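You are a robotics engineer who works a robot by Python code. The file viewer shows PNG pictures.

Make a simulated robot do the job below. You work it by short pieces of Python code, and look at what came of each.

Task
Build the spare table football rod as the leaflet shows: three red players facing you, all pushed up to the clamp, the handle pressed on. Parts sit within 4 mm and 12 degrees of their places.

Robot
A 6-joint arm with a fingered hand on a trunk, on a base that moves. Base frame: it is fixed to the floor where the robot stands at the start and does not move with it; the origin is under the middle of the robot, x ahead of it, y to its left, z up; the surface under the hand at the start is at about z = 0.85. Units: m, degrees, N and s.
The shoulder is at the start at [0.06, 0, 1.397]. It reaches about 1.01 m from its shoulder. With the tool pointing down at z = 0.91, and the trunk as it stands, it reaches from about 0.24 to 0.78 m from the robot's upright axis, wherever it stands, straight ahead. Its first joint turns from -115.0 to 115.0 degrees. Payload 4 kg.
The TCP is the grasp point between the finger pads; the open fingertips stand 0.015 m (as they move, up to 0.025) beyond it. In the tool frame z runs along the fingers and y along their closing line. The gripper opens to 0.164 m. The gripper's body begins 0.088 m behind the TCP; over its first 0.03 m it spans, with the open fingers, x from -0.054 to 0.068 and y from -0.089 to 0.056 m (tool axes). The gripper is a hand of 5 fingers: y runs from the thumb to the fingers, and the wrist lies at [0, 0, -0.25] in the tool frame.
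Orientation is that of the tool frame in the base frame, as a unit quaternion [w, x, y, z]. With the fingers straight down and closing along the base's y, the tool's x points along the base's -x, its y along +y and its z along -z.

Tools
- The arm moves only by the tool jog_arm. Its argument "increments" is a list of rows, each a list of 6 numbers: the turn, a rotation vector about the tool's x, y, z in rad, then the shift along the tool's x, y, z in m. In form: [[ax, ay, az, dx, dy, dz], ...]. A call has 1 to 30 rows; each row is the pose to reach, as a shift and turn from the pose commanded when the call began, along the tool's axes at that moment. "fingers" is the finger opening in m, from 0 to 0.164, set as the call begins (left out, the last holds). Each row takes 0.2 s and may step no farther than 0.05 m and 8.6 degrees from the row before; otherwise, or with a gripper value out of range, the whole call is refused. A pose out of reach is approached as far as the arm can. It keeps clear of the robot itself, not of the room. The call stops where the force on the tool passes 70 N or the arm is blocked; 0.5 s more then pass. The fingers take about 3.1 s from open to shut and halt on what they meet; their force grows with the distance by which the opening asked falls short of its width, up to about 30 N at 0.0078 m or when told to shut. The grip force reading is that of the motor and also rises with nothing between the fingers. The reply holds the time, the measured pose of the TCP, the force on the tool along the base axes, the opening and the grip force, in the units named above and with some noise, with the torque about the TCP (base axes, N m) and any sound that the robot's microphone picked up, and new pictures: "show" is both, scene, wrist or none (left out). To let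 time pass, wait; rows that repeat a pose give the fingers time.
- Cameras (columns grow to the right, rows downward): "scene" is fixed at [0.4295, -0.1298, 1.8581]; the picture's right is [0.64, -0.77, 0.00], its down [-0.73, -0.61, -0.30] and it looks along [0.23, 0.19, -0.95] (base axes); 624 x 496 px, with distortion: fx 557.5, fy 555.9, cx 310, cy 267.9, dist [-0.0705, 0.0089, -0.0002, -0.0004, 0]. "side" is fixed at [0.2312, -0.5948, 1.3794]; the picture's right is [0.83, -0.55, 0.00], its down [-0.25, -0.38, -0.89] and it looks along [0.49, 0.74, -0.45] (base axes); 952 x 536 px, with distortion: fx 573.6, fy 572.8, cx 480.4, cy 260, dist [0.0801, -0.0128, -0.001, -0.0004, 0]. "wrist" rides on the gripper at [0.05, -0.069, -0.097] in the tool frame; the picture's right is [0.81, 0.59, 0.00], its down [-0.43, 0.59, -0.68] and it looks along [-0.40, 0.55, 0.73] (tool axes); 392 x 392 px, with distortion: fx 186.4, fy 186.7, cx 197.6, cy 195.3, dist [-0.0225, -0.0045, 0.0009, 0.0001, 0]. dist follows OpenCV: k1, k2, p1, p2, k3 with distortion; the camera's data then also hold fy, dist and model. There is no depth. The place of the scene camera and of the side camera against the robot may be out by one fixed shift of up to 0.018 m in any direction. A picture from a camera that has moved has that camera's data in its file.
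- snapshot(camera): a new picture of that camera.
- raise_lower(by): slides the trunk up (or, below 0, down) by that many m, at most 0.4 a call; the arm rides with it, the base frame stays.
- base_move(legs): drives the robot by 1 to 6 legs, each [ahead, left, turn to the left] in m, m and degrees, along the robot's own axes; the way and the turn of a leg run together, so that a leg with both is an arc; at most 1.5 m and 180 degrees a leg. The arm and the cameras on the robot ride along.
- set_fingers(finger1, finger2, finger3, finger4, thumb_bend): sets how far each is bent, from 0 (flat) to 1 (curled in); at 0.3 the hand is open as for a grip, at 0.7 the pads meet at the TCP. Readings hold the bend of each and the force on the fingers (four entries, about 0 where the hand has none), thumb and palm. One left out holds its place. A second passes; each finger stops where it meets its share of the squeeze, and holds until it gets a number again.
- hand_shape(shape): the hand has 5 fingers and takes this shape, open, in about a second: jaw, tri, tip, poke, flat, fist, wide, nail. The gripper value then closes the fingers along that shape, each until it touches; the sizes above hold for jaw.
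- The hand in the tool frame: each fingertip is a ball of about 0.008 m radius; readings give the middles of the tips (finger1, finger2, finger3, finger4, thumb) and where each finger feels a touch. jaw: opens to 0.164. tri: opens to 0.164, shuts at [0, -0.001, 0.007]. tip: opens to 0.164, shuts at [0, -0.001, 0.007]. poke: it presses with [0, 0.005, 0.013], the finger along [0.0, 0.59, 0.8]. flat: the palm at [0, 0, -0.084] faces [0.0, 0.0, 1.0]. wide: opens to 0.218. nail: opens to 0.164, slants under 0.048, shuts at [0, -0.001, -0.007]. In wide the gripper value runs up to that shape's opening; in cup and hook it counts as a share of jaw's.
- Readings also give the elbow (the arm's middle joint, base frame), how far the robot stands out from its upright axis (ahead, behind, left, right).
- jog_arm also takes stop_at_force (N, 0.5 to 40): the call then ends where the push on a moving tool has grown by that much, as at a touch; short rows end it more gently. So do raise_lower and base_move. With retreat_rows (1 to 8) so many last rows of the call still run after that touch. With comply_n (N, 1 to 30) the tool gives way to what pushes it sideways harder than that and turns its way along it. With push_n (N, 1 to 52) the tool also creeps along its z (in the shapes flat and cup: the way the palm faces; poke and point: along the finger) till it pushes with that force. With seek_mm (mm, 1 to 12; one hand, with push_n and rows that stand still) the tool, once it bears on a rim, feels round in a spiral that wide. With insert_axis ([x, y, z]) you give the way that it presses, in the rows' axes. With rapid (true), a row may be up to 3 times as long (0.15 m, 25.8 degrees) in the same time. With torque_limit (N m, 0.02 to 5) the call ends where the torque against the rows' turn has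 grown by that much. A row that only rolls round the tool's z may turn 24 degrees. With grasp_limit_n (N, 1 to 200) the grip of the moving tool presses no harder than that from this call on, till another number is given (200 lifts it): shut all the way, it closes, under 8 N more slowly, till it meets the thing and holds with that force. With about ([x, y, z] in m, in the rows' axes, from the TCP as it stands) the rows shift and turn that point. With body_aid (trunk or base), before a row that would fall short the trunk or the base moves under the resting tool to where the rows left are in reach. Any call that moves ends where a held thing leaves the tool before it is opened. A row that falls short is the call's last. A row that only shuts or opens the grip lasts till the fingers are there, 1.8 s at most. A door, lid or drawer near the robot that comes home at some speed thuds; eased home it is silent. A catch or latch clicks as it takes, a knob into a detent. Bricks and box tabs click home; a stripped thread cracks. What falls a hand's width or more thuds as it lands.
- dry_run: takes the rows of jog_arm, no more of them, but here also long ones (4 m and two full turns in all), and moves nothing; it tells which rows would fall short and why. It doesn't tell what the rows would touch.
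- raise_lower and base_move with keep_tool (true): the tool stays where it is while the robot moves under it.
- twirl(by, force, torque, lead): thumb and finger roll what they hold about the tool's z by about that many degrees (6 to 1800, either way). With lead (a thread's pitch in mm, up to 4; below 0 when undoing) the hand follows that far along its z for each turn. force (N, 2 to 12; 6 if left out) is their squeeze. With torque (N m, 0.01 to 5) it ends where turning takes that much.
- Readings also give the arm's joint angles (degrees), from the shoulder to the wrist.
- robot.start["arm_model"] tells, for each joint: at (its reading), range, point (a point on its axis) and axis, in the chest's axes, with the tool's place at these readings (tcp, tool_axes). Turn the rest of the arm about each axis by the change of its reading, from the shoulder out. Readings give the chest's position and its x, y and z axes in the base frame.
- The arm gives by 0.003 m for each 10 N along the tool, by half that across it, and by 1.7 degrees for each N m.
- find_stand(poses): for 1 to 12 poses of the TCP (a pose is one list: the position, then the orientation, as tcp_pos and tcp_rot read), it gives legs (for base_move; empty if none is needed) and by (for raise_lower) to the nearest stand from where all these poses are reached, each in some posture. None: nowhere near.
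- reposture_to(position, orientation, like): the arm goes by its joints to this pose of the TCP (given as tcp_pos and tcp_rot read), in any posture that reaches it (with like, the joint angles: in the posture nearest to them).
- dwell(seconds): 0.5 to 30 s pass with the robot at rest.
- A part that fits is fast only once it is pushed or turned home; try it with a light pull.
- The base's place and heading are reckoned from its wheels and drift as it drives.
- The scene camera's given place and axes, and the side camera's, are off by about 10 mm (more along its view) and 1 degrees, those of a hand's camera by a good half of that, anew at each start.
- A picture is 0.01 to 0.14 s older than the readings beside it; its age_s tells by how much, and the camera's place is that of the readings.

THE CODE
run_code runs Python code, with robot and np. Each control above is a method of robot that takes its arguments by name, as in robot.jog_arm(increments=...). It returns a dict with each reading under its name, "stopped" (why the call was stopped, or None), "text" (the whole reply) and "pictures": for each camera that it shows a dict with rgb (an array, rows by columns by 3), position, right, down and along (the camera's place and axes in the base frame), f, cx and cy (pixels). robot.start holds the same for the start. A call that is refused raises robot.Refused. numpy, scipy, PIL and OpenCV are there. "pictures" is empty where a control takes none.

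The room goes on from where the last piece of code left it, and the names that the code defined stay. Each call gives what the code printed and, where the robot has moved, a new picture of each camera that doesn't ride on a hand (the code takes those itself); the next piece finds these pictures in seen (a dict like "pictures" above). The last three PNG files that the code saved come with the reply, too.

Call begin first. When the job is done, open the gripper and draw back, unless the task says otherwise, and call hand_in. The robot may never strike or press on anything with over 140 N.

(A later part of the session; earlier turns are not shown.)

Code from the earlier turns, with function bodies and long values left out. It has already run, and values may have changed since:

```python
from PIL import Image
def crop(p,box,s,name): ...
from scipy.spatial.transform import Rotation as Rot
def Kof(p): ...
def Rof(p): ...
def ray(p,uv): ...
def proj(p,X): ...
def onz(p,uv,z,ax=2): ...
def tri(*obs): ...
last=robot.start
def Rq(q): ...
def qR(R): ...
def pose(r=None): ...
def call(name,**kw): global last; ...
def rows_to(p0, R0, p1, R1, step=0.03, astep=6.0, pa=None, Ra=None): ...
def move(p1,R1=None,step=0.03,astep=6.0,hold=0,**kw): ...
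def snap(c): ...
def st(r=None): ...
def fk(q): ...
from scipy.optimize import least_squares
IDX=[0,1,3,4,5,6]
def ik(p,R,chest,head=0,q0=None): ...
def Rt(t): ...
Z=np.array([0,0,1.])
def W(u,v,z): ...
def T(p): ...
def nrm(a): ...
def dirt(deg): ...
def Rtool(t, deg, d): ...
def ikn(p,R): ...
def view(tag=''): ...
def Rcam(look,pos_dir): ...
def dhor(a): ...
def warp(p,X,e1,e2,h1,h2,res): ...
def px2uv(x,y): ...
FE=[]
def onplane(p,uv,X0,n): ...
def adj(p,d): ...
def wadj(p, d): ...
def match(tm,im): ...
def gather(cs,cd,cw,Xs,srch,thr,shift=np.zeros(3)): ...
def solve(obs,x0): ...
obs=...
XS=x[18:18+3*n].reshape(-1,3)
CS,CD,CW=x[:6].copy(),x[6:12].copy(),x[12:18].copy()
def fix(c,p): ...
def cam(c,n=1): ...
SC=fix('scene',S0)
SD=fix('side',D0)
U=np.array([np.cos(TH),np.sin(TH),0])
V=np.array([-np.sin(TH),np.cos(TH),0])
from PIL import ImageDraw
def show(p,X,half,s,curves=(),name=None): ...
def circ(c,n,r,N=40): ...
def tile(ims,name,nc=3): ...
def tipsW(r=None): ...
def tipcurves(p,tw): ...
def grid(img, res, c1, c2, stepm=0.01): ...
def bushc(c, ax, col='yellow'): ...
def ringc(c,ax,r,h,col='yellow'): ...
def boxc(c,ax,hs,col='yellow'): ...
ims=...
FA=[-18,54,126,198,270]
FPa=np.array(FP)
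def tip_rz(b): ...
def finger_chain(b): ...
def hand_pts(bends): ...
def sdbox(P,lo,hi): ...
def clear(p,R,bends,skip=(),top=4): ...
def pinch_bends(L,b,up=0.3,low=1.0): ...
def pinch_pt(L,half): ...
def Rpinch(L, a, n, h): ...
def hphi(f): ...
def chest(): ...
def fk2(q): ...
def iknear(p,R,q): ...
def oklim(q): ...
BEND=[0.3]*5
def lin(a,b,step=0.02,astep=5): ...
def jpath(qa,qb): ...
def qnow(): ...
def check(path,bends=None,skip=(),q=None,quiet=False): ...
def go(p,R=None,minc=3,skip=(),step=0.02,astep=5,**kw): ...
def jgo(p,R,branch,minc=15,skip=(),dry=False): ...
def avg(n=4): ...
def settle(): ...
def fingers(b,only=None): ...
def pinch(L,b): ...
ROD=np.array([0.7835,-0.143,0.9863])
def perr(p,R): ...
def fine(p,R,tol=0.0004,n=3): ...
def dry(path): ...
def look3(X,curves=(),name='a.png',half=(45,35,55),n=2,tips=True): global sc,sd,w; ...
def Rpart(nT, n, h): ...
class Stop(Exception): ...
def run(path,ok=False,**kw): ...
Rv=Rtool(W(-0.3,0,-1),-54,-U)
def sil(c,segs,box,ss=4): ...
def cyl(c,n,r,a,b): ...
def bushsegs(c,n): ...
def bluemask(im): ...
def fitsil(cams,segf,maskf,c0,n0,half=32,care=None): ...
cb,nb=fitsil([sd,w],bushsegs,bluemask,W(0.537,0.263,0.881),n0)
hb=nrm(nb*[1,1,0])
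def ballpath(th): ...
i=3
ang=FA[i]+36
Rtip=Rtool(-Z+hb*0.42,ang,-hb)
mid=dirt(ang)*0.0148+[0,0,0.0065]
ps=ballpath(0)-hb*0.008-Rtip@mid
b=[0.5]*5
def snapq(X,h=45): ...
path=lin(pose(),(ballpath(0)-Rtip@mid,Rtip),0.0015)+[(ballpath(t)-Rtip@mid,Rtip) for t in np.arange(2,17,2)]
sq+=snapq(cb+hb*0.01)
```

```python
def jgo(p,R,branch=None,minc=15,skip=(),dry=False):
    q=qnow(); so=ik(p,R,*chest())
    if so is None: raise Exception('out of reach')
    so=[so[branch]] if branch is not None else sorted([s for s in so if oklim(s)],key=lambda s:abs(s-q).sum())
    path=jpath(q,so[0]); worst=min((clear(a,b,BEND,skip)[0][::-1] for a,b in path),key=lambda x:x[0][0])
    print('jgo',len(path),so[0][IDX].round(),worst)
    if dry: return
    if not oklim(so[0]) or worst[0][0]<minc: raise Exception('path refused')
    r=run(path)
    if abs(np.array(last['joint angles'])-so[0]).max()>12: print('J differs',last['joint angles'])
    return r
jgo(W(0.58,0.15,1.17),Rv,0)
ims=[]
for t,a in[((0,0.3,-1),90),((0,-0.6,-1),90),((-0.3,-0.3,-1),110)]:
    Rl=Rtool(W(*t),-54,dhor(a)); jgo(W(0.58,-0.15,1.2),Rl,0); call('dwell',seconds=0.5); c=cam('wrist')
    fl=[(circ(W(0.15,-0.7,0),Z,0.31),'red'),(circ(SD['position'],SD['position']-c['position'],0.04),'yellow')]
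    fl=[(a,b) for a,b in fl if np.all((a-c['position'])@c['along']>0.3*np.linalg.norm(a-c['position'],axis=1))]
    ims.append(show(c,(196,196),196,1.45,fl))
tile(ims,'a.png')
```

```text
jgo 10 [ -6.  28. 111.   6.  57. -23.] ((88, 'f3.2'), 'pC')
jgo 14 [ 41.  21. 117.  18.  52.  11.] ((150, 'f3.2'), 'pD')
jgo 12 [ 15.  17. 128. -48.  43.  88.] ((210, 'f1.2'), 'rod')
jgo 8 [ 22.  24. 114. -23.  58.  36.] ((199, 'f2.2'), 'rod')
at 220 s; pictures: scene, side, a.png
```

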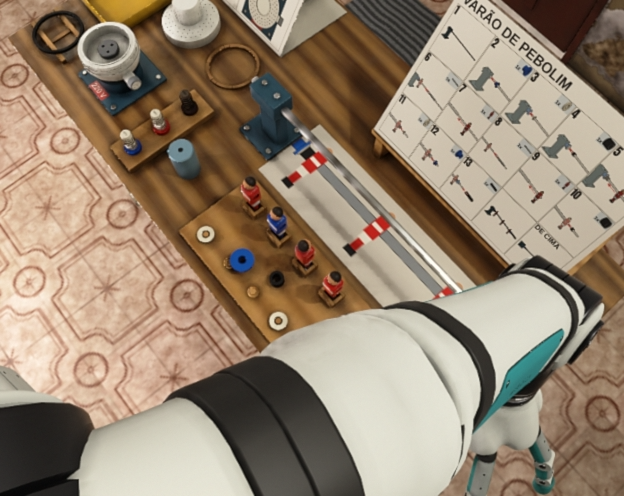

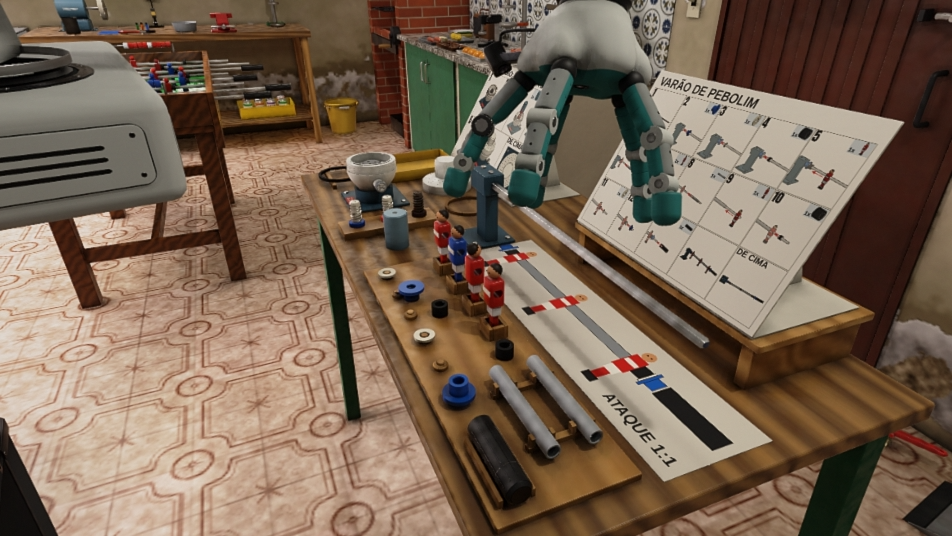

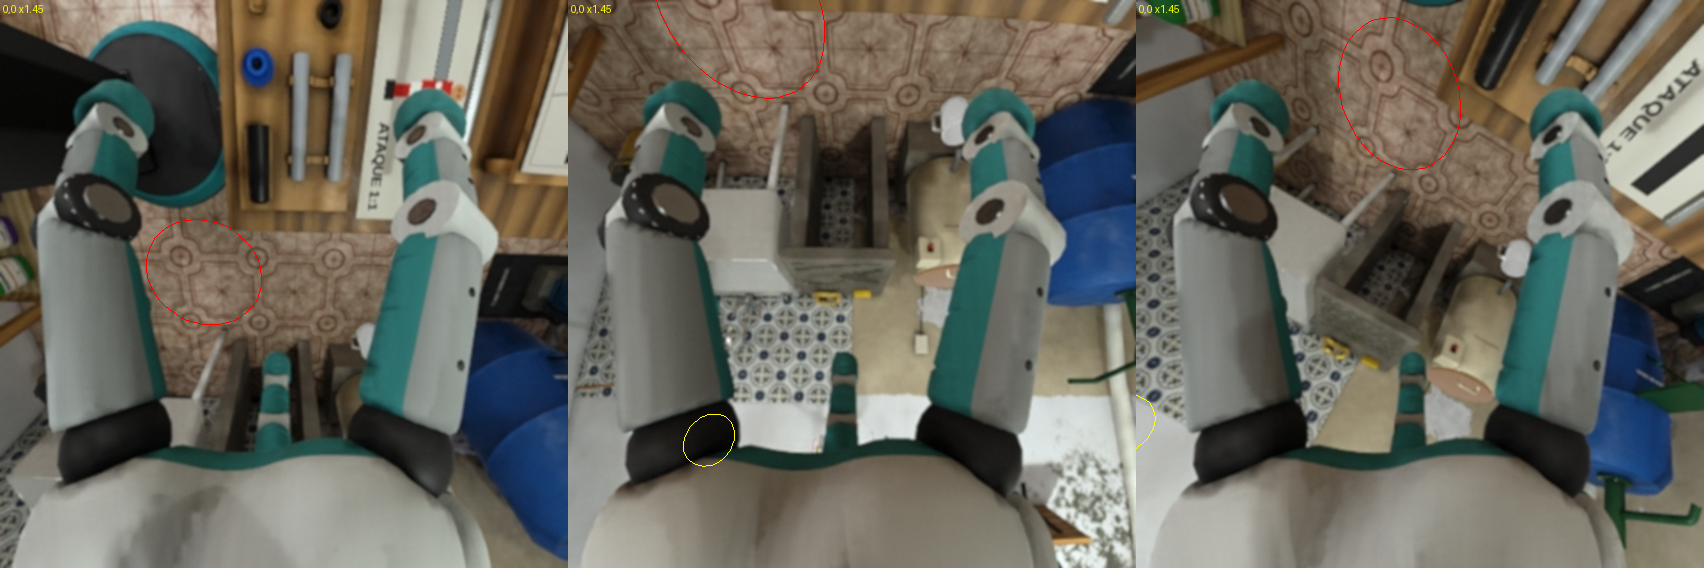

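```python
print('tub legs',T(onz(c,((1393-1136)/1.45,173/1.45),0)),T(onz(c,((1315-1136)/1.45,130/1.45),0)),T(onz(c,((1405-1136)/1.45,188/1.45),0)))
OD=np.zeros(3)   # odometry -> world: dx, dy, yaw about (0.7,0)
def odR(o=None): o=OD if o is None else o; return Rot.from_euler('z',o[2]).as_matrix()
def odp(p,o=None): o=OD if o is None else o; c=np.array([0.7,0,0]); return odR(o)@(np.array(p)-c)+c+[o[0],o[1],0]
def pose(r=None): r=r or last; return odp(r['tcp_pos']),odR()@Rq(r['tcp_rot'])
def chest(): return odp(last['chest position']),last['robot x, y, heading'][2]+np.degrees(OD[2])
def ikn(p,R):
    o=ik(p,R,*chest()); return None if o is None else [x[IDX].round() for x in o]
def odcam(q,o=None):
    q=dict(q); q['position']=odp(q['position'],o)
    for k in('right','down','along'): q[k]=odR(o)@q[k]
    return q
def fix(c,p): return adj(p,CS) if c=='scene' else adj(p,CD) if c=='side' else odcam(wadj(p,CW))
RES=0.0007;HH=0.021
LF=[i for i,f in enumerate(FE) if f['k']!='wash' and sum(o[0]==i for o in obs)>=4]
TM={i:warp(SC,XS[i],FE[i]['e1'],FE[i]['e2'],HH,HH,RES) for i in LF}
def localize(srch=0.02,apply=True):
    global OD
    call('dwell',seconds=0.5); ps=[snap('wrist') for _ in range(3)]; raw=wadj(ps[0],CW); raw['rgb']=np.mean([p['rgb'] for p in ps],0).round().astype(np.uint8)
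    o=OD.copy()
    for sr in(srch,0.004):
        c=odcam(raw,o); ob=[]
        for i in LF:
            f=FE[i]; dd=nrm(XS[i]-c['position'])
            if dd@c['along']<0.5 or abs(dd@f['n'])<0.35: continue
            s_,dx,dy=match(TM[i],warp(c,XS[i],f['e1'],f['e2'],HH+sr,HH+sr,RES))
            if s_>0.85: ob.append((i,proj(c,XS[i]+RES*(dx*f['e1']+dy*f['e2']))[0]))
        if len(ob)<3: print('localize: too few',len(ob)); return False
        X=XS[[a for a,b in ob]];uv=np.array([b for a,b in ob])
        s=least_squares(lambda x:(proj(odcam(raw,x),X)-uv).ravel()/0.3,o,loss='cauchy',x_scale=0.001); o=s.x
    print('localize',len(ob),'pts, rms px %.2f'%(np.sqrt(np.mean(s.fun**2))*0.3),'dx dy mm',(o[:2]*1000).round(1),'yaw',np.degrees(o[2]).round(2))
    if apply: OD=o
    return True
RLOC=Rtool(W(0,0,-1),-54,-U)
sd=cam('side',2);sc=cam('scene',2)
jgo(W(0.68,0.1,1.12),RLOC,0); localize(apply=False)
jgo(W(0.53,0.28,1.06),Rv,0); call('dwell',seconds=1); w=cam('wrist',2)
cb,nb=fitsil([sd,sc,w],bushsegs,bluemask,W(0.559,0.284,0.884),-Z,half=24); print(T(cb),T(nb))
tile([show(c,cb,h,280/h,bushc(cb,-Z)) for c,h in zip((sd,sc,w),(30,25,32))],'a.png')
```

```text
tub legs [ 0.2303 -1.0443  0.    ] [-0.273  -1.0591  0.    ] [ 0.325  -1.0937  0.    ]
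jgo 11 [  1.  34. 108.   0.  38. -26.] ((109, 'f3.2'), 'rod')
localize 13 pts, rms px 0.08 dx dy mm [-0.5 -1.1] yaw 0.04
jgo 9 [-22.  43. 108.  13.  44. -14.] ((40, 'f3.2'), 'pBlue')
[0.5622 0.2895 0.8841] [ 0.0486 -0.0143 -0.9987]
at 226 s; pictures: scene, side, a.png
```

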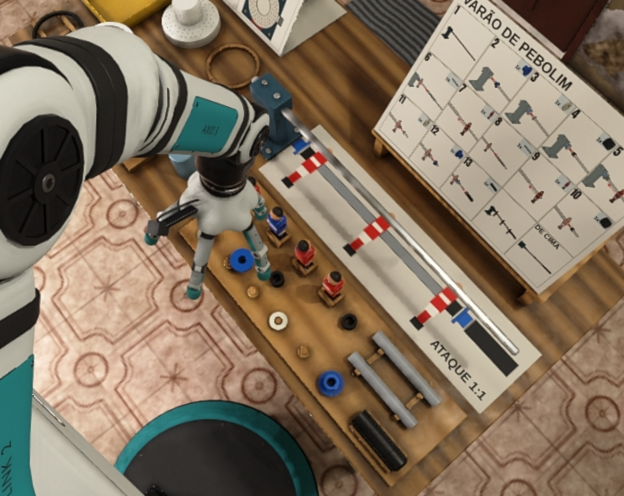

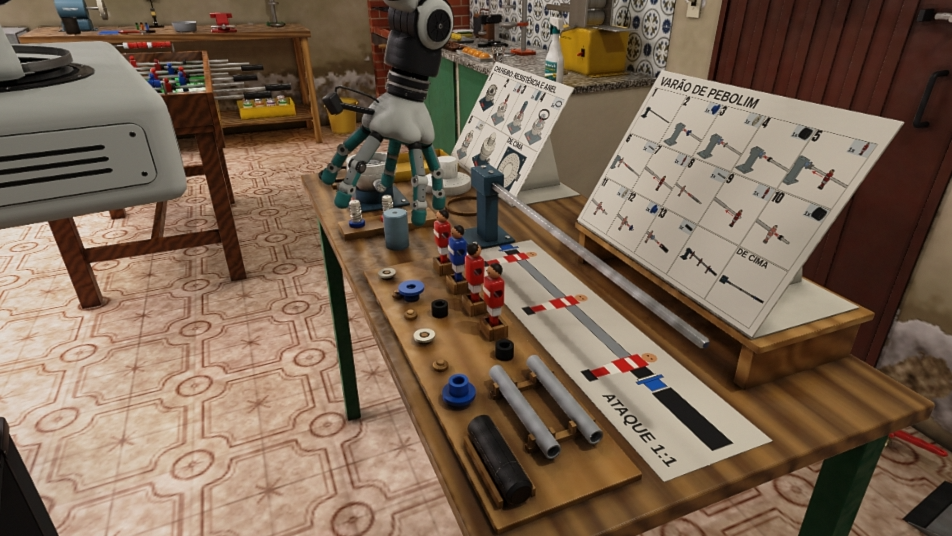

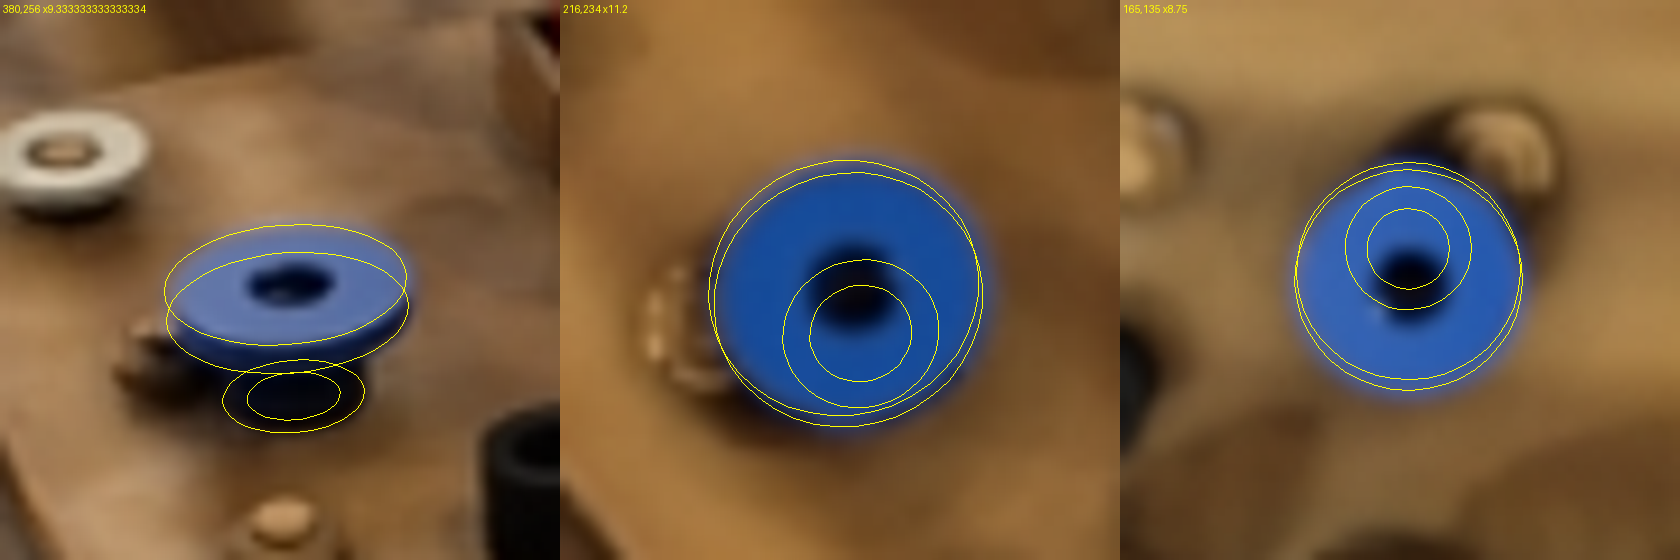

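```python
def gapb(g): return float(np.interp(g/2+0.008,FPa[::-1,2],FPa[::-1,0]))
def jaw(g,lim=None,n=None):
    global BEND
    kw={} if lim is None else dict(grasp_limit_n=lim)
    call('jog_arm',increments=[[0]*6]*(n or 2),fingers=g,**kw); settle(); BEND=list(last['bend']); BEND[4]=gapb(max(2*np.hypot(*last['fingertips'][4][:2])-0.016,0))
def rep(): 
    t=np.array(last['fingertips']); print('gap',last['finger_gap'],'gf',last['grip_force'],'ff',last['finger forces'],'F',last.get('mean force',last['ft_force']),'r',np.hypot(t[:,0],t[:,1]).round(4),'z',t[:,2],'\n touch',last.get('touch'))
call('hand_shape',shape='jaw'); jaw(0.064); rep()
Rg=Rtool(-Z,-54,dhor(-144)); pg=W(0.5627,0.2893,0.889)
jgo(pg+Z*0.15,Rg,0)
go(pg+Z*0.02,Rg); fine(pg+Z*0.02,Rg)
go(pg,Rg,step=0.007,stop_at_force=4); print(fine(pg,Rg),last['joint angles'])
jaw(0.02,lim=12); rep()
look3(cb,bushc(W(0.5627,0.2893,0.884),-Z),half=(40,30,55))
```

```text
gap 0.0652 gf 0.1 ff [0.1, 0.0, 0.0, 0.0, 0.0, 0.0] F [-0.03, 0.04, -0.14] r [0.0405 0.0391 0.039  0.0393 0.0396] z [0.0059 0.0064 0.006  0.0068 0.0066] 
 touch None
jgo 6 [-25.  41. 113.   0.  25. -36.] ((55, 'f4.2'), 'pBlue')
(array([-2.1, -0.6, -0.5]), array([-0.11,  0.03,  0.22])) [-25.0, 63.2, 0.0, 102.5, -0.1, 14.1, -36.4]
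gap 0.0392 gf 8.8 ff [7.0, 7.1, 7.8, 6.9, 7.3, 0.0] F [-0.22, -0.07, 0.25] r [0.0264 0.0274 0.0278 0.0275 0.026 ] z [0.006  0.0064 0.0062 0.0063 0.006 ] 
 touch [[0.0194, -0.0052, 0.0058], [0.0123, 0.0172, 0.0061], [-0.0132, 0.0188, 0.0066], [-0.0196, -0.006, 0.0065], [-0.0001, -0.0205, 0.0058]]
at 243 s; pictures: scene, side, a.png
```

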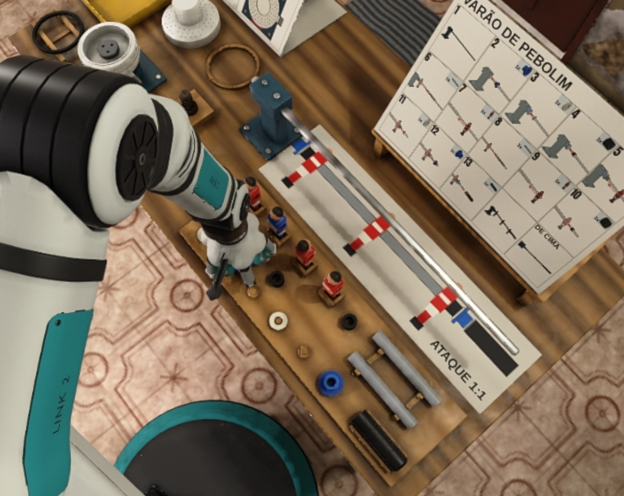

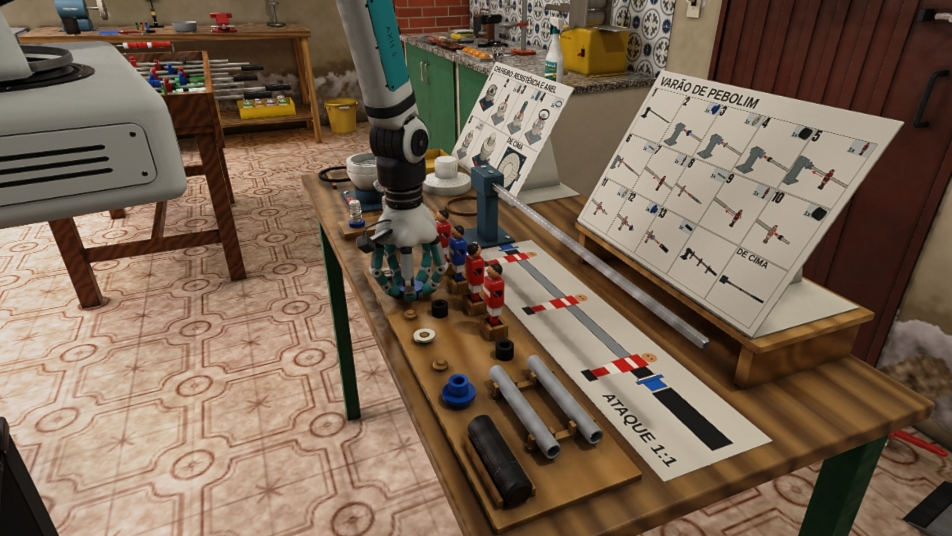

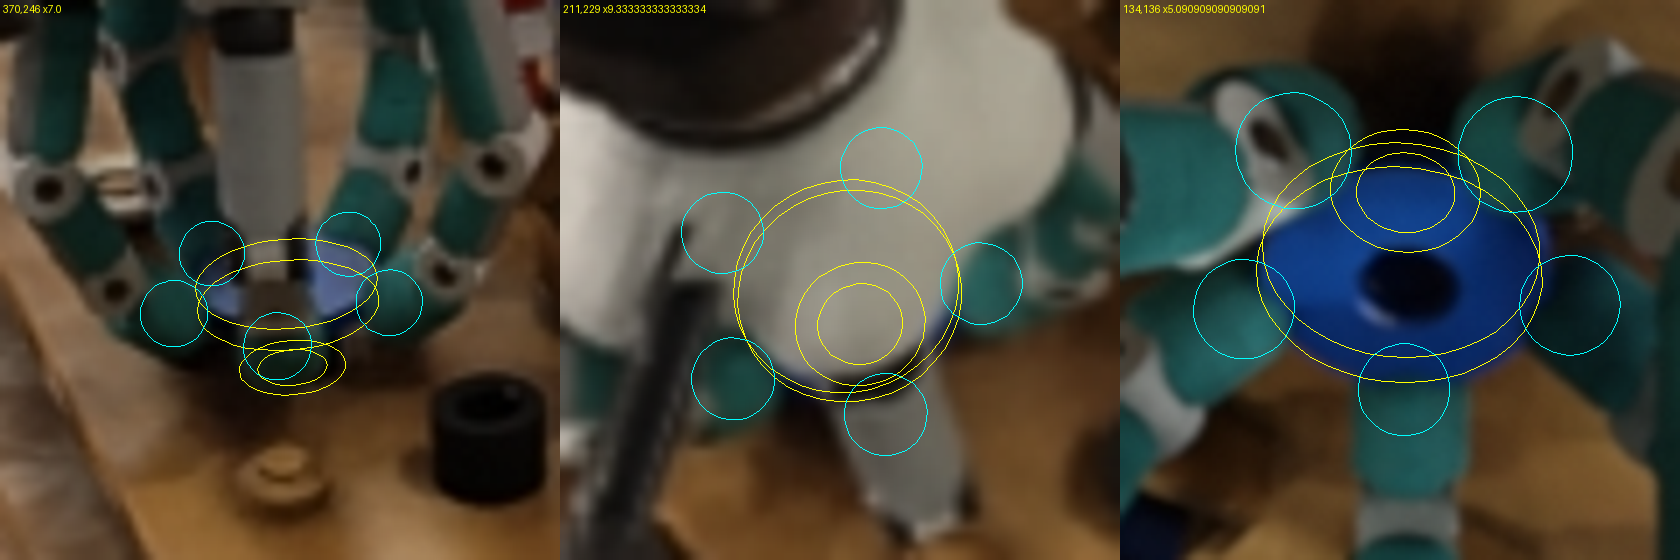

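```python
go(pg+Z*0.015,Rg,step=0.005); call('dwell',seconds=3); rep()
go(pg+Z*0.04,Rg,step=0.008); 
for k in range(5):
    call('dwell',seconds=0.5); e1=perr(pg+Z*0.04,Rg); call('dwell',seconds=1); print(e1,perr(pg+Z*0.04,Rg)); run([(pg+Z*0.04,Rg)]*2)
rep()
def tcirc():
    t=np.array([x for x in last['touch'] if x]); A=np.c_[2*t[:,:2],np.ones(len(t))]; s=np.linalg.lstsq(A,(t[:,:2]**2).sum(1),rcond=None)[0]
    return np.array([s[0],s[1],t[:,2].mean(),np.sqrt(s[2]+s[0]**2+s[1]**2)])
def tavg(n=6):
    o=[]
    for _ in range(n): call('dwell',seconds=0.5); o.append(tcirc())
    return np.mean(o,0),np.std(o,0)
tc,ts=tavg(); print(tc,ts)
cT=np.r_[tc[:2],0.004]; nT=np.array([0,0,1.])
look3(part(cT,nT)[0],bushc(*part(cT,nT)),half=(40,30,55),tips=False)
```

```text
gap 0.0392 gf 8.7 ff [6.8, 7.0, 7.8, 6.8, 7.2, 0.0] F [0.07, 0.0, -0.13] r [0.0251 0.0263 0.0278 0.0275 0.026 ] z [0.0072 0.0066 0.0062 0.0063 0.006 ] 
 touch [[0.0193, -0.0052, 0.0058], [0.0127, 0.0165, 0.0063], [-0.0129, 0.0174, 0.0061], [-0.02, -0.0072, 0.0055], [0.0004, -0.0201, 0.0062]]
(array([ 0.4,  2. , -1.6]), array([0.22, 0.42, 0.08])) (array([ 0.5,  2.1, -1.6]), array([0.22, 0.42, 0.08]))
(array([-0.2, -0.7, -0.2]), array([-0.22,  0.06,  0.19])) (array([-0.3, -0.7, -0.2]), array([-0.22,  0.06,  0.19]))
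(array([ 0.8, -0.8,  1.5]), array([-0.06, -0.22,  0.08])) (array([ 0.8, -0.9,  1.5]), array([-0.06, -0.22,  0.08]))
(array([-0.2,  1.7, -1.5]), array([-0.06, -0.22,  0.08])) (array([-0.2,  1.7, -1.5]), array([-0.06, -0.22,  0.08]))
(array([ 0.1, -0.1,  0.6]), array([ 0.39,  0.14, -0.28])) (array([0.1, 0. , 0.6]), array([ 0.39,  0.14, -0.28]))
gap 0.0394 gf 8.5 ff [5.7, 7.2, 7.7, 6.6, 8.1, 0.1] F [0.5, -0.3, -0.6] r [0.0268 0.0274 0.027  0.0265 0.026 ] z [0.0057 0.0065 0.0061 0.0047 0.006 ] 
 touch [[0.0193, -0.0059, 0.0052], [0.0112, 0.0176, 0.0061], [-0.0128, 0.0171, 0.0062], [-0.0203, -0.0063, 0.0051], [0.0005, -0.0214, 0.0065]]
[-0.0006  0.0005  0.0059  0.0209] [0.0003 0.0004 0.0002 0.0001]
Traceback (most recent call last):
  File "code34", line 16, in <module>
    look3(part(cT,nT)[0],bushc(*part(cT,nT)),half=(40,30,55),tips=False)
          ^^^^
NameError: name 'part' is not defined
at 262 s; pictures: scene, side
```

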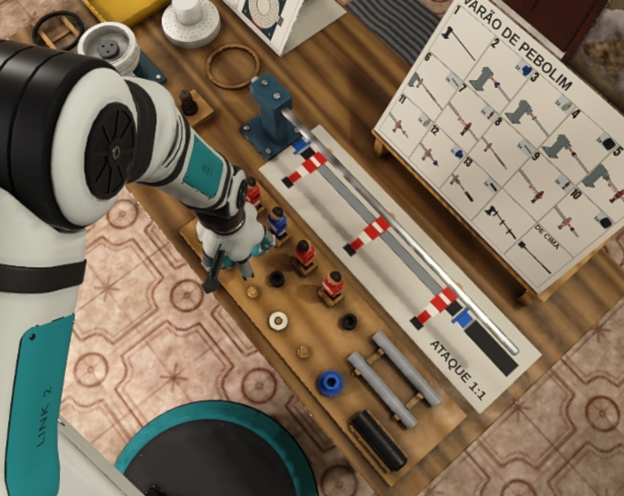

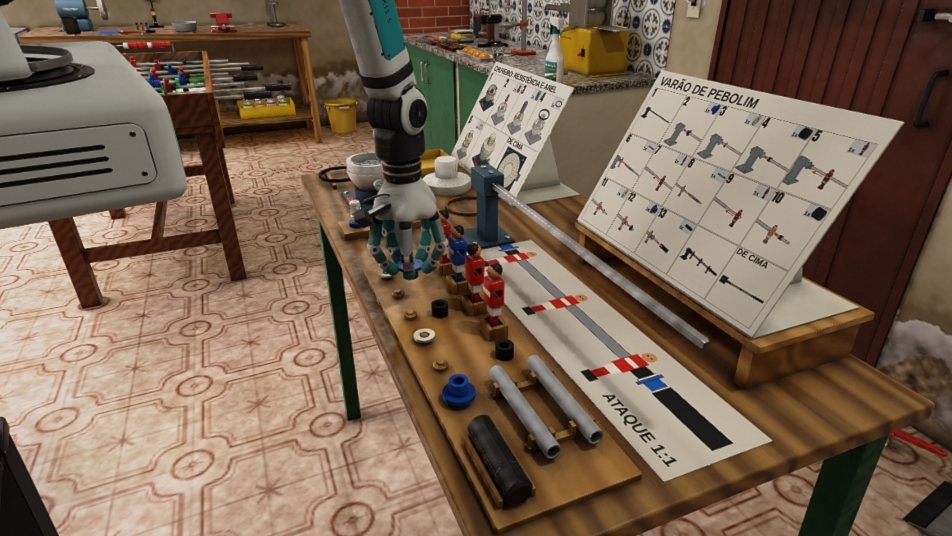

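```python
def part(cT,nT,ps=None): p,R=ps or pose(); return p+R@cT,R@nT
def rel(d,n=1,hold=1,ok=False,**kw):
    R0=pose()[1]; rows=[[0,0,0]+[float(x) for x in R0.T@(np.array(d)*(i+1)/n)] for i in range(n)]
    r=call('jog_arm',increments=rows+[rows[-1]]*hold,**kw)
    if r['stopped'] and not ok: raise Stop(r['stopped'])
    return r
s0=cam('side',2); p00=pose()[0]; q=proj(s0,p00+Z*0.09)[0].astype(int); tm=s0['rgb'][q[1]-22:q[1]+22,q[0]-22:q[0]+22]; dist=(p00+Z*0.09-s0['position'])@s0['along']; tot=0
for d in[0,0.5,0.5,0.5,0.5,1,-0.5,-0.5,-0.5,-0.5,-1,0]:
    rel(s0['right']*d*0.001); call('dwell',seconds=0.5); tot+=d; s1=cam('side',2)
    _,dx,dy=match(tm,s1['rgb'][q[1]-30:q[1]+30,q[0]-30:q[0]+30]); e=(pose()[0]-p00)*1000
    print(tot,'cam %.2f %.2f'%(dx*dist/s0['f']*1000,dy*dist/s0['f']*1000),'read %.2f %.2f'%(e@s0['right'],e@s0['down']))
look3(part(cT,nT)[0],bushc(*part(cT,nT)),half=(40,30,55),tips=False)
```

```text
0 cam -0.02 0.02 read 0.00 0.00
0.5 cam -0.01 -0.01 read 0.00 0.00
1.0 cam -0.04 0.02 read 0.00 0.00
1.5 cam 0.84 0.07 read 1.27 -1.45
2.0 cam 1.99 0.04 read 2.69 0.02
3.0 cam 2.64 0.30 read 2.97 0.80
2.5 cam 2.62 0.30 read 2.97 0.89
2.0 cam 1.65 0.19 read 3.11 0.83
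1.5 cam 0.35 0.37 read -0.41 0.21
1.0 cam 0.34 0.39 read -0.41 0.21
0.0 cam -0.99 -0.18 read -0.89 -0.50
0.0 cam -1.05 -0.18 read -0.89 -0.50
at 275 s; pictures: scene, side, a.png
```

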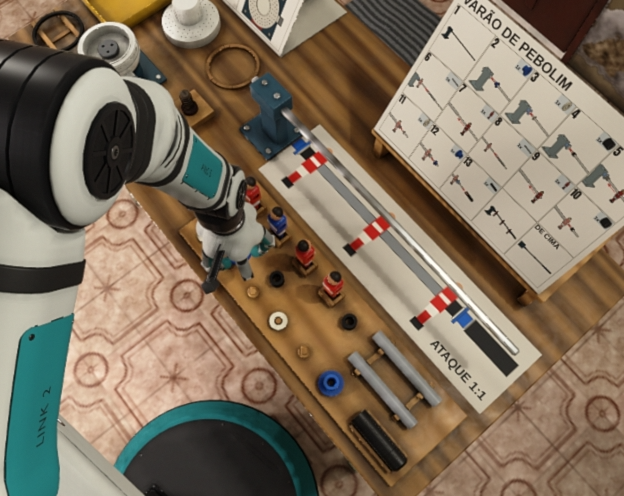

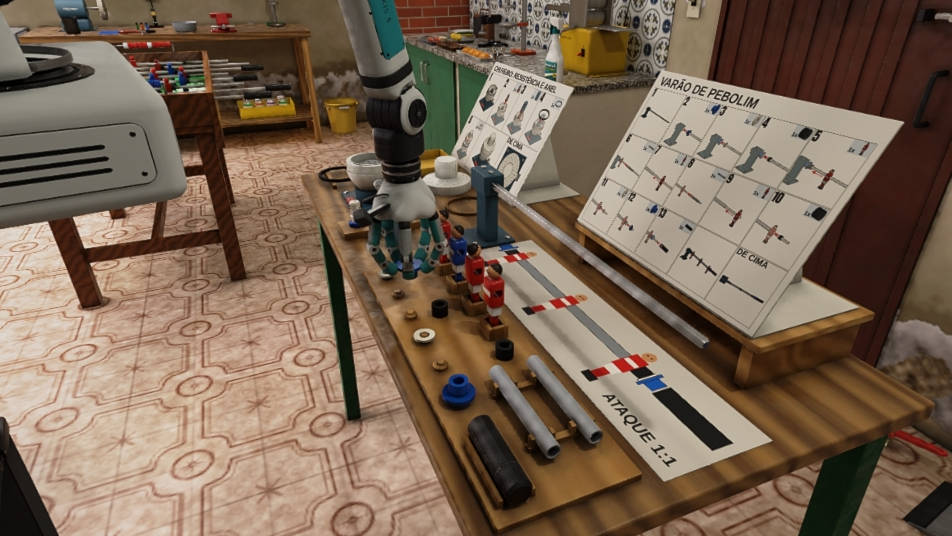

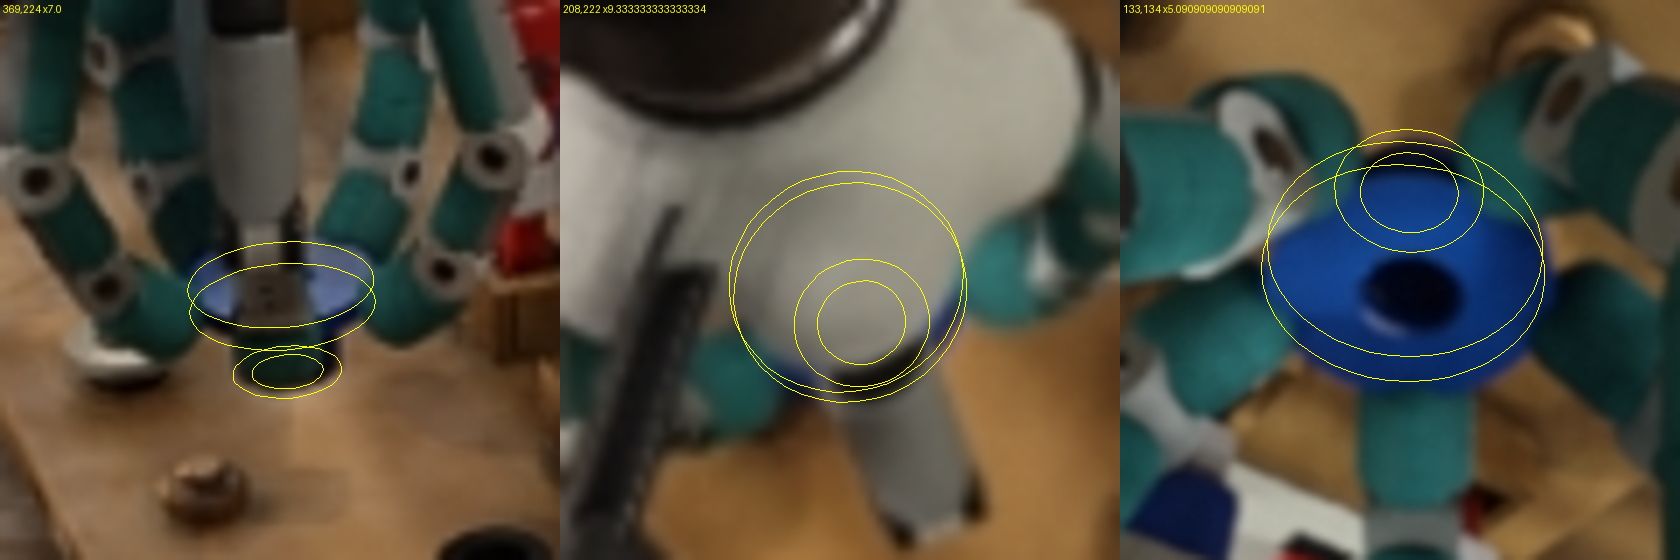

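```python
def raw(): return np.array(last['tcp_pos']),Rq(last['tcp_rot'])
CMD=raw()
def cmd(): return odp(CMD[0]),odR()@CMD[1]
def blend(g):
    global CMD
    p,R=raw(); CMD=(CMD[0]+g*(p-CMD[0]),CMD[1]@Rot.from_rotvec(g*Rot.from_matrix(CMD[1].T@R).as_rotvec()).as_matrix())
def run(path,ok=False,g=0.25,**kw):
    global CMD
    for k in range(0,len(path),30):
        p0,R0=cmd(); rows=[[float(x) for x in np.r_[Rot.from_matrix(R0.T@R).as_rotvec(),R0.T@(p-p0)]] for p,R in path[k:k+30]]
        r=call('jog_arm',increments=rows,**kw)
        if r['stopped']:
            blend(1)
            if not ok: raise Stop(r['stopped'])
            break
        l=rows[-1]; CMD=(CMD[0]+CMD[1]@l[3:],CMD[1]@Rot.from_rotvec(l[:3]).as_matrix())
        if 'push_n' in kw or 'comply_n' in kw: blend(1)
        elif np.linalg.norm(raw()[0]-CMD[0])>0.006 and g>0: print('off by',(T(pose()[0]-cmd()[0])*1000).round(1))
    if not r['stopped'] and g>0: call('dwell',seconds=0.5); blend(g)
    return r
def go(p,R=None,minc=3,skip=(),step=0.02,astep=5,**kw):
    R=cmd()[1] if R is None else R; path=lin(cmd(),(np.array(p),R),step,astep); ok,c,q=check(path,skip=skip,quiet=True)
    if not ok or c<minc: check(path,skip=skip); raise Exception('path refused')
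    return run(path,**kw)
def fine(p,R): run([(p,R)]*2,g=0); call('dwell',seconds=0.5); return perr(p,R)
def base_to(u,v):
    c=odp(np.r_[last['robot x, y, heading'][:2],0]); h=np.radians(chest()[1]); d=Rot.from_euler('z',-h).apply(W(u,v,0)-c)
    r=call('base_move',legs=[[float(d[0]),float(d[1]),0]]); call('dwell',seconds=0.5); blend(1)
    if r['stopped']: raise Stop(r['stopped'])
    print('base',T(odp(np.r_[last['robot x, y, heading'][:2],0])),last['robot x, y, heading'][2],'tcp',T(pose()[0]))
def trunk_to(z,keep=True):
    r=call('raise_lower',by=float(z-last['chest position'][2]),keep_tool=keep); call('dwell',seconds=0.5); blend(1)
    if r['stopped']: raise Stop(r['stopped'])
    print('chest z',last['chest position'][2],'tcp',T(pose()[0]),last['joint angles'])
go(W(0.56,0.29,1.08),Rg); go(W(0.62,0.2,1.10),Rg); rep()
base_to(0.12,-0.6); rep()
for cz in(1.397,1.2,1.1,1.0):
    for v in(-0.2,-0.11):
        Rh=Rtool(V,-54,Z); o=ik(W(ROD[0],v,ROD[2]),Rh,chest()[0]*[1,1,0]+[0,0,cz],chest()[1]); print(cz,v,None if o is None else [x[IDX].round() for x in o])
print(last['joint angles'])
```

```text
gap 0.0394 gf 8.1 ff [5.7, 6.5, 8.1, 6.3, 8.5, 0.0] F [-0.04, 0.41, -0.69] r [0.0268 0.0264 0.027  0.0273 0.026 ] z [0.0055 0.0062 0.0061 0.006  0.006 ] 
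 touch [[0.0194, -0.0054, 0.0061], [0.0121, 0.0173, 0.0063], [-0.0131, 0.0174, 0.0064], [-0.0204, -0.0069, 0.0063], [-0.0008, -0.021, 0.0066]]
base [ 0.1142 -0.5862  0.    ] 0.2 tcp [ 0.6128 -0.3884  1.0993]
gap 0.0393 gf 9.2 ff [5.7, 6.7, 7.7, 6.3, 7.9, 0.0] F [-0.37, 0.45, 0.19] r [0.0268 0.0264 0.027  0.0265 0.026 ] z [0.0055 0.0062 0.0061 0.0055 0.006 ] 
 touch [[0.0193, -0.0062, 0.0061], [0.0116, 0.0162, 0.0055], [-0.0128, 0.0172, 0.0061], [-0.0201, -0.0066, 0.0063], [-0.0006, -0.0206, 0.006]]
1.397 -0.2 [array([ -1., 106.,  32.,  99.,  82.,   5.]), array([  -1.,  106.,   32.,  -81.,  -82., -175.])]
1.397 -0.11 None
1.2 -0.2 [array([-1., 71., 71., 99., 83.,  2.]), array([  -1.,   71.,   71.,  -81.,  -83., -178.])]
1.2 -0.11 [array([ -9.,  74.,  64., 105.,  77.,   4.]), array([  -9.,   74.,   64.,  -75.,  -77., -176.])]
1.1 -0.2 [array([-1., 58., 78., 98., 82.,  7.]), array([  -1.,   58.,   78.,  -82.,  -82., -173.])]
1.1 -0.11 [array([ -9.,  62.,  72., 104.,  76.,   9.]), array([  -9.,   62.,   72.,  -76.,  -76., -171.])]
1.0 -0.2 [array([-1., 48., 81., 97., 81., 15.]), array([  -1.,   48.,   81.,  -83.,  -81., -165.])]
1.0 -0.11 [array([ -9.,  51.,  74., 102.,  74.,  17.]), array([  -9.,   51.,   74.,  -78.,  -74., -163.])]
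[-12.2, 33.5, 0.0, 113.8, -0.2, 32.9, -49.0]
at 283 s; pictures: scene, side
```

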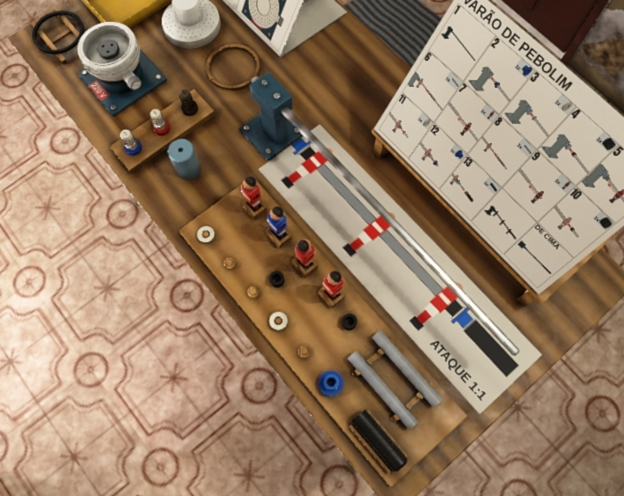

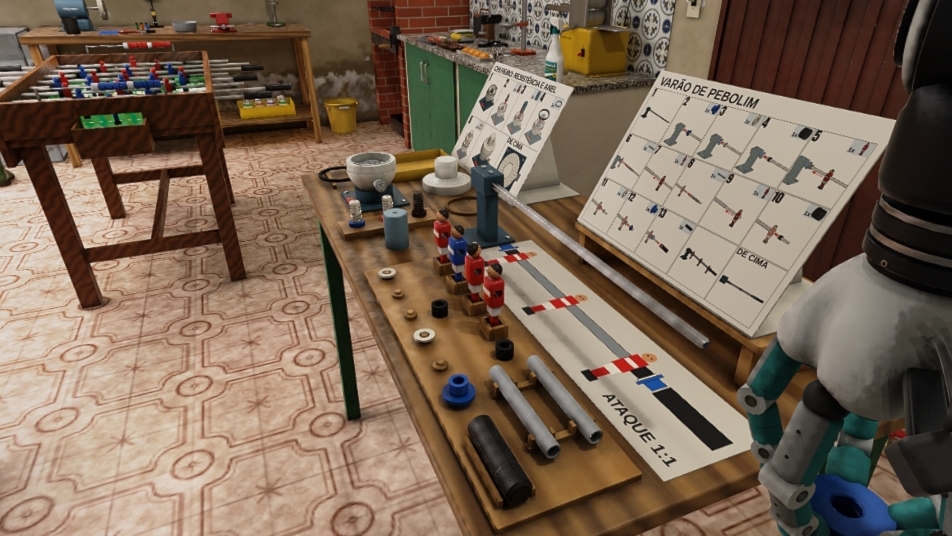

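```python
base_to(0.125,-0.665)
trunk_to(1.16)
Rh=Rtool(V,-54,Z)
jgo(W(0.70,-0.25,1.08),Rtool(W(0,0.7,-0.7),-54,Z),0)
localize()
jgo(W(ROD[0],-0.21,ROD[2]+0.0),Rh,0)
print(fine(W(ROD[0],-0.21,ROD[2]),Rh)); localize(apply=False); rep()
cT=np.array([-0.0005,0.0006,0.003])
rodc=[(circ(W(*ROD),V,0.005),'red'),(circ(W(*ROD)+V*0.004,V,0.007),'red')]
look3(W(*ROD)-V*0.03,bushc(*part(cT,nT))+rodc,half=(70,50,90),tips=False)
```

```text
base [ 0.1229 -0.6603  0.    ] 0.4 tcp [ 0.6235 -0.4647  1.0991]
chest z 1.1607 tcp [ 0.6233 -0.4648  1.0991] [-12.2, 10.4, 0.0, 106.9, -0.2, 63.0, -49.2]
jgo 20 [-13.  30.  94.  56.  51.  42.] ((131, 'f2.2'), 'rod')
localize 6 pts, rms px 0.09 dx dy mm [  4.6 -18.5] yaw -0.3
jgo 8 [ -8.  67.  73. 105.  78.   3.] ((41, 'f2.2'), 'rod')
(array([ 0.1, -0.9,  0.6]), array([ 0.  ,  0.03, -0.23]))
localize 9 pts, rms px 0.49 dx dy mm [  6.8 -16.5] yaw -0.5
gap 0.0394 gf 8.6 ff [6.0, 7.5, 7.6, 6.6, 8.4, 0.1] F [0.1, 0.07, -0.24] r [0.0262 0.0264 0.027  0.0269 0.026 ] z [0.0054 0.0061 0.0061 0.0056 0.006 ] 
 touch [[0.0185, -0.0063, 0.006], [0.0117, 0.0165, 0.0063], [-0.0132, 0.0173, 0.0064], [-0.0193, -0.0074, 0.0061], [0.0003, -0.0212, 0.0052]]
at 301 s; pictures: scene, side, a.png
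```

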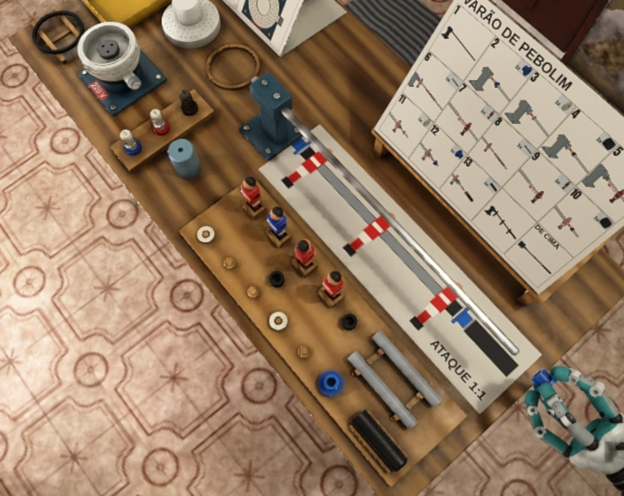

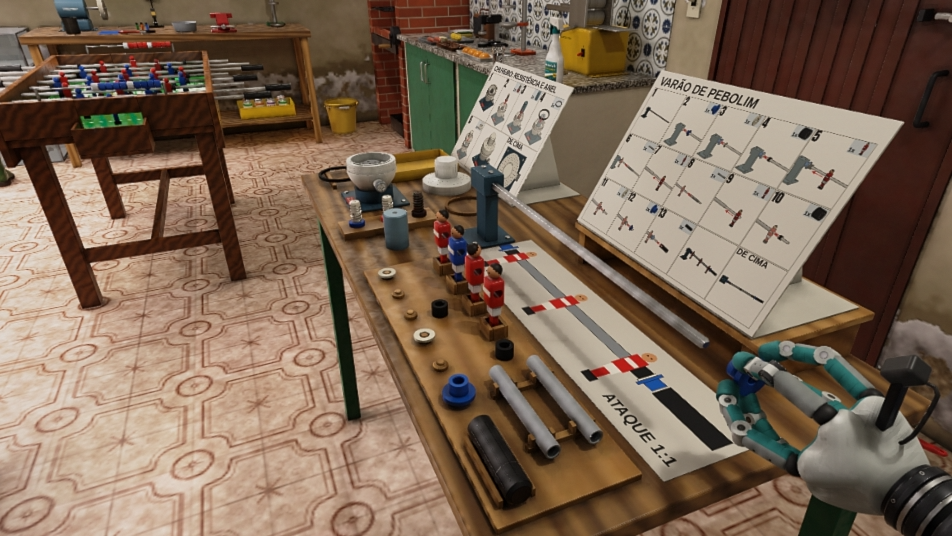

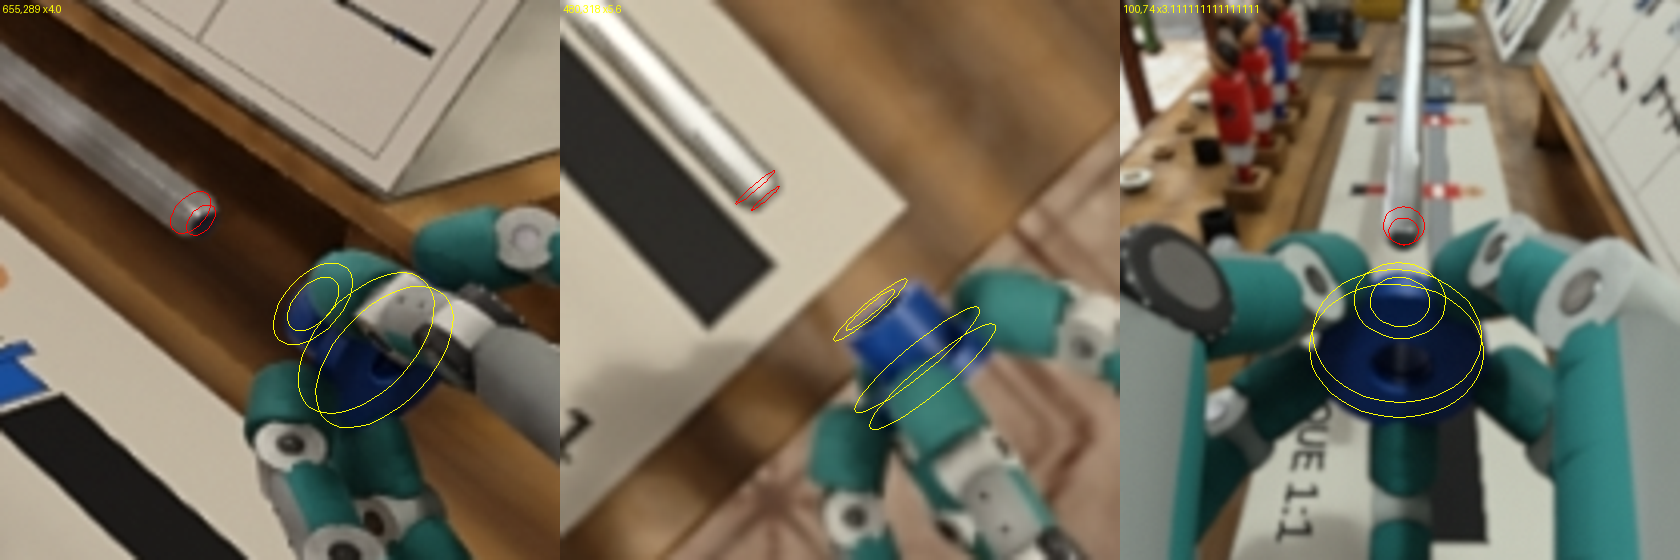

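```python
def rodview(c,v0=-0.15,hl=0.045,hw=0.028,res=0.00012,marks=(0,7,-7,13,-13,16,-16,22,-22)):
    X=W(ROD[0],v0,ROD[2]); e=nrm(np.cross(V,X-c['position'])); e*=np.sign(e@U+0.5*e[2])
    im=warp(c,X,e,-V,hw,hl,res); im=(255*(im/255.)**0.7).astype(np.uint8); I=Image.fromarray(im); dr=ImageDraw.Draw(I); h,w_=im.shape[:2]
    for m in marks:
        xx=(w_-1)/2+m*0.001/res
        for y in range(0,h,14): dr.line([xx,y,xx,y+3],fill='red' if abs(m) in(0,7) else 'yellow')
    for v in np.arange(-0.4,0.5,0.01):
        y=(h-1)/2-(v-v0)/res
        if 0<y<h: dr.line([0,y,6,y],fill='cyan'); dr.text((8,y-5),str(round(v*1000)),fill='cyan')
    dr.text((w_-150,3),'right='+str(T(e).round(2)),fill='white'); return I
def rodlook(v0=-0.15,name='a.png',**kw):
    global sd,sc,w
    sd=cam('side',3);sc=cam('scene',3);w=cam('wrist',3); tile([rodview(c,v0,**kw) for c in(sd,sc,w)],name)
OD=np.array([0.0062,-0.017,np.radians(-0.42)])
pt=W(*ROD)-V*0.007-Rh@(cT+nT*0.024)
go(pt,Rh,step=0.01,skip=('rod',)); print(perr(pt,Rh)); rodlook()
```

```text
(array([-0.3,  0.5,  0.7]), array([ 0.  ,  0.03, -0.34]))
at 303 s; pictures: scene, side, a.png
```

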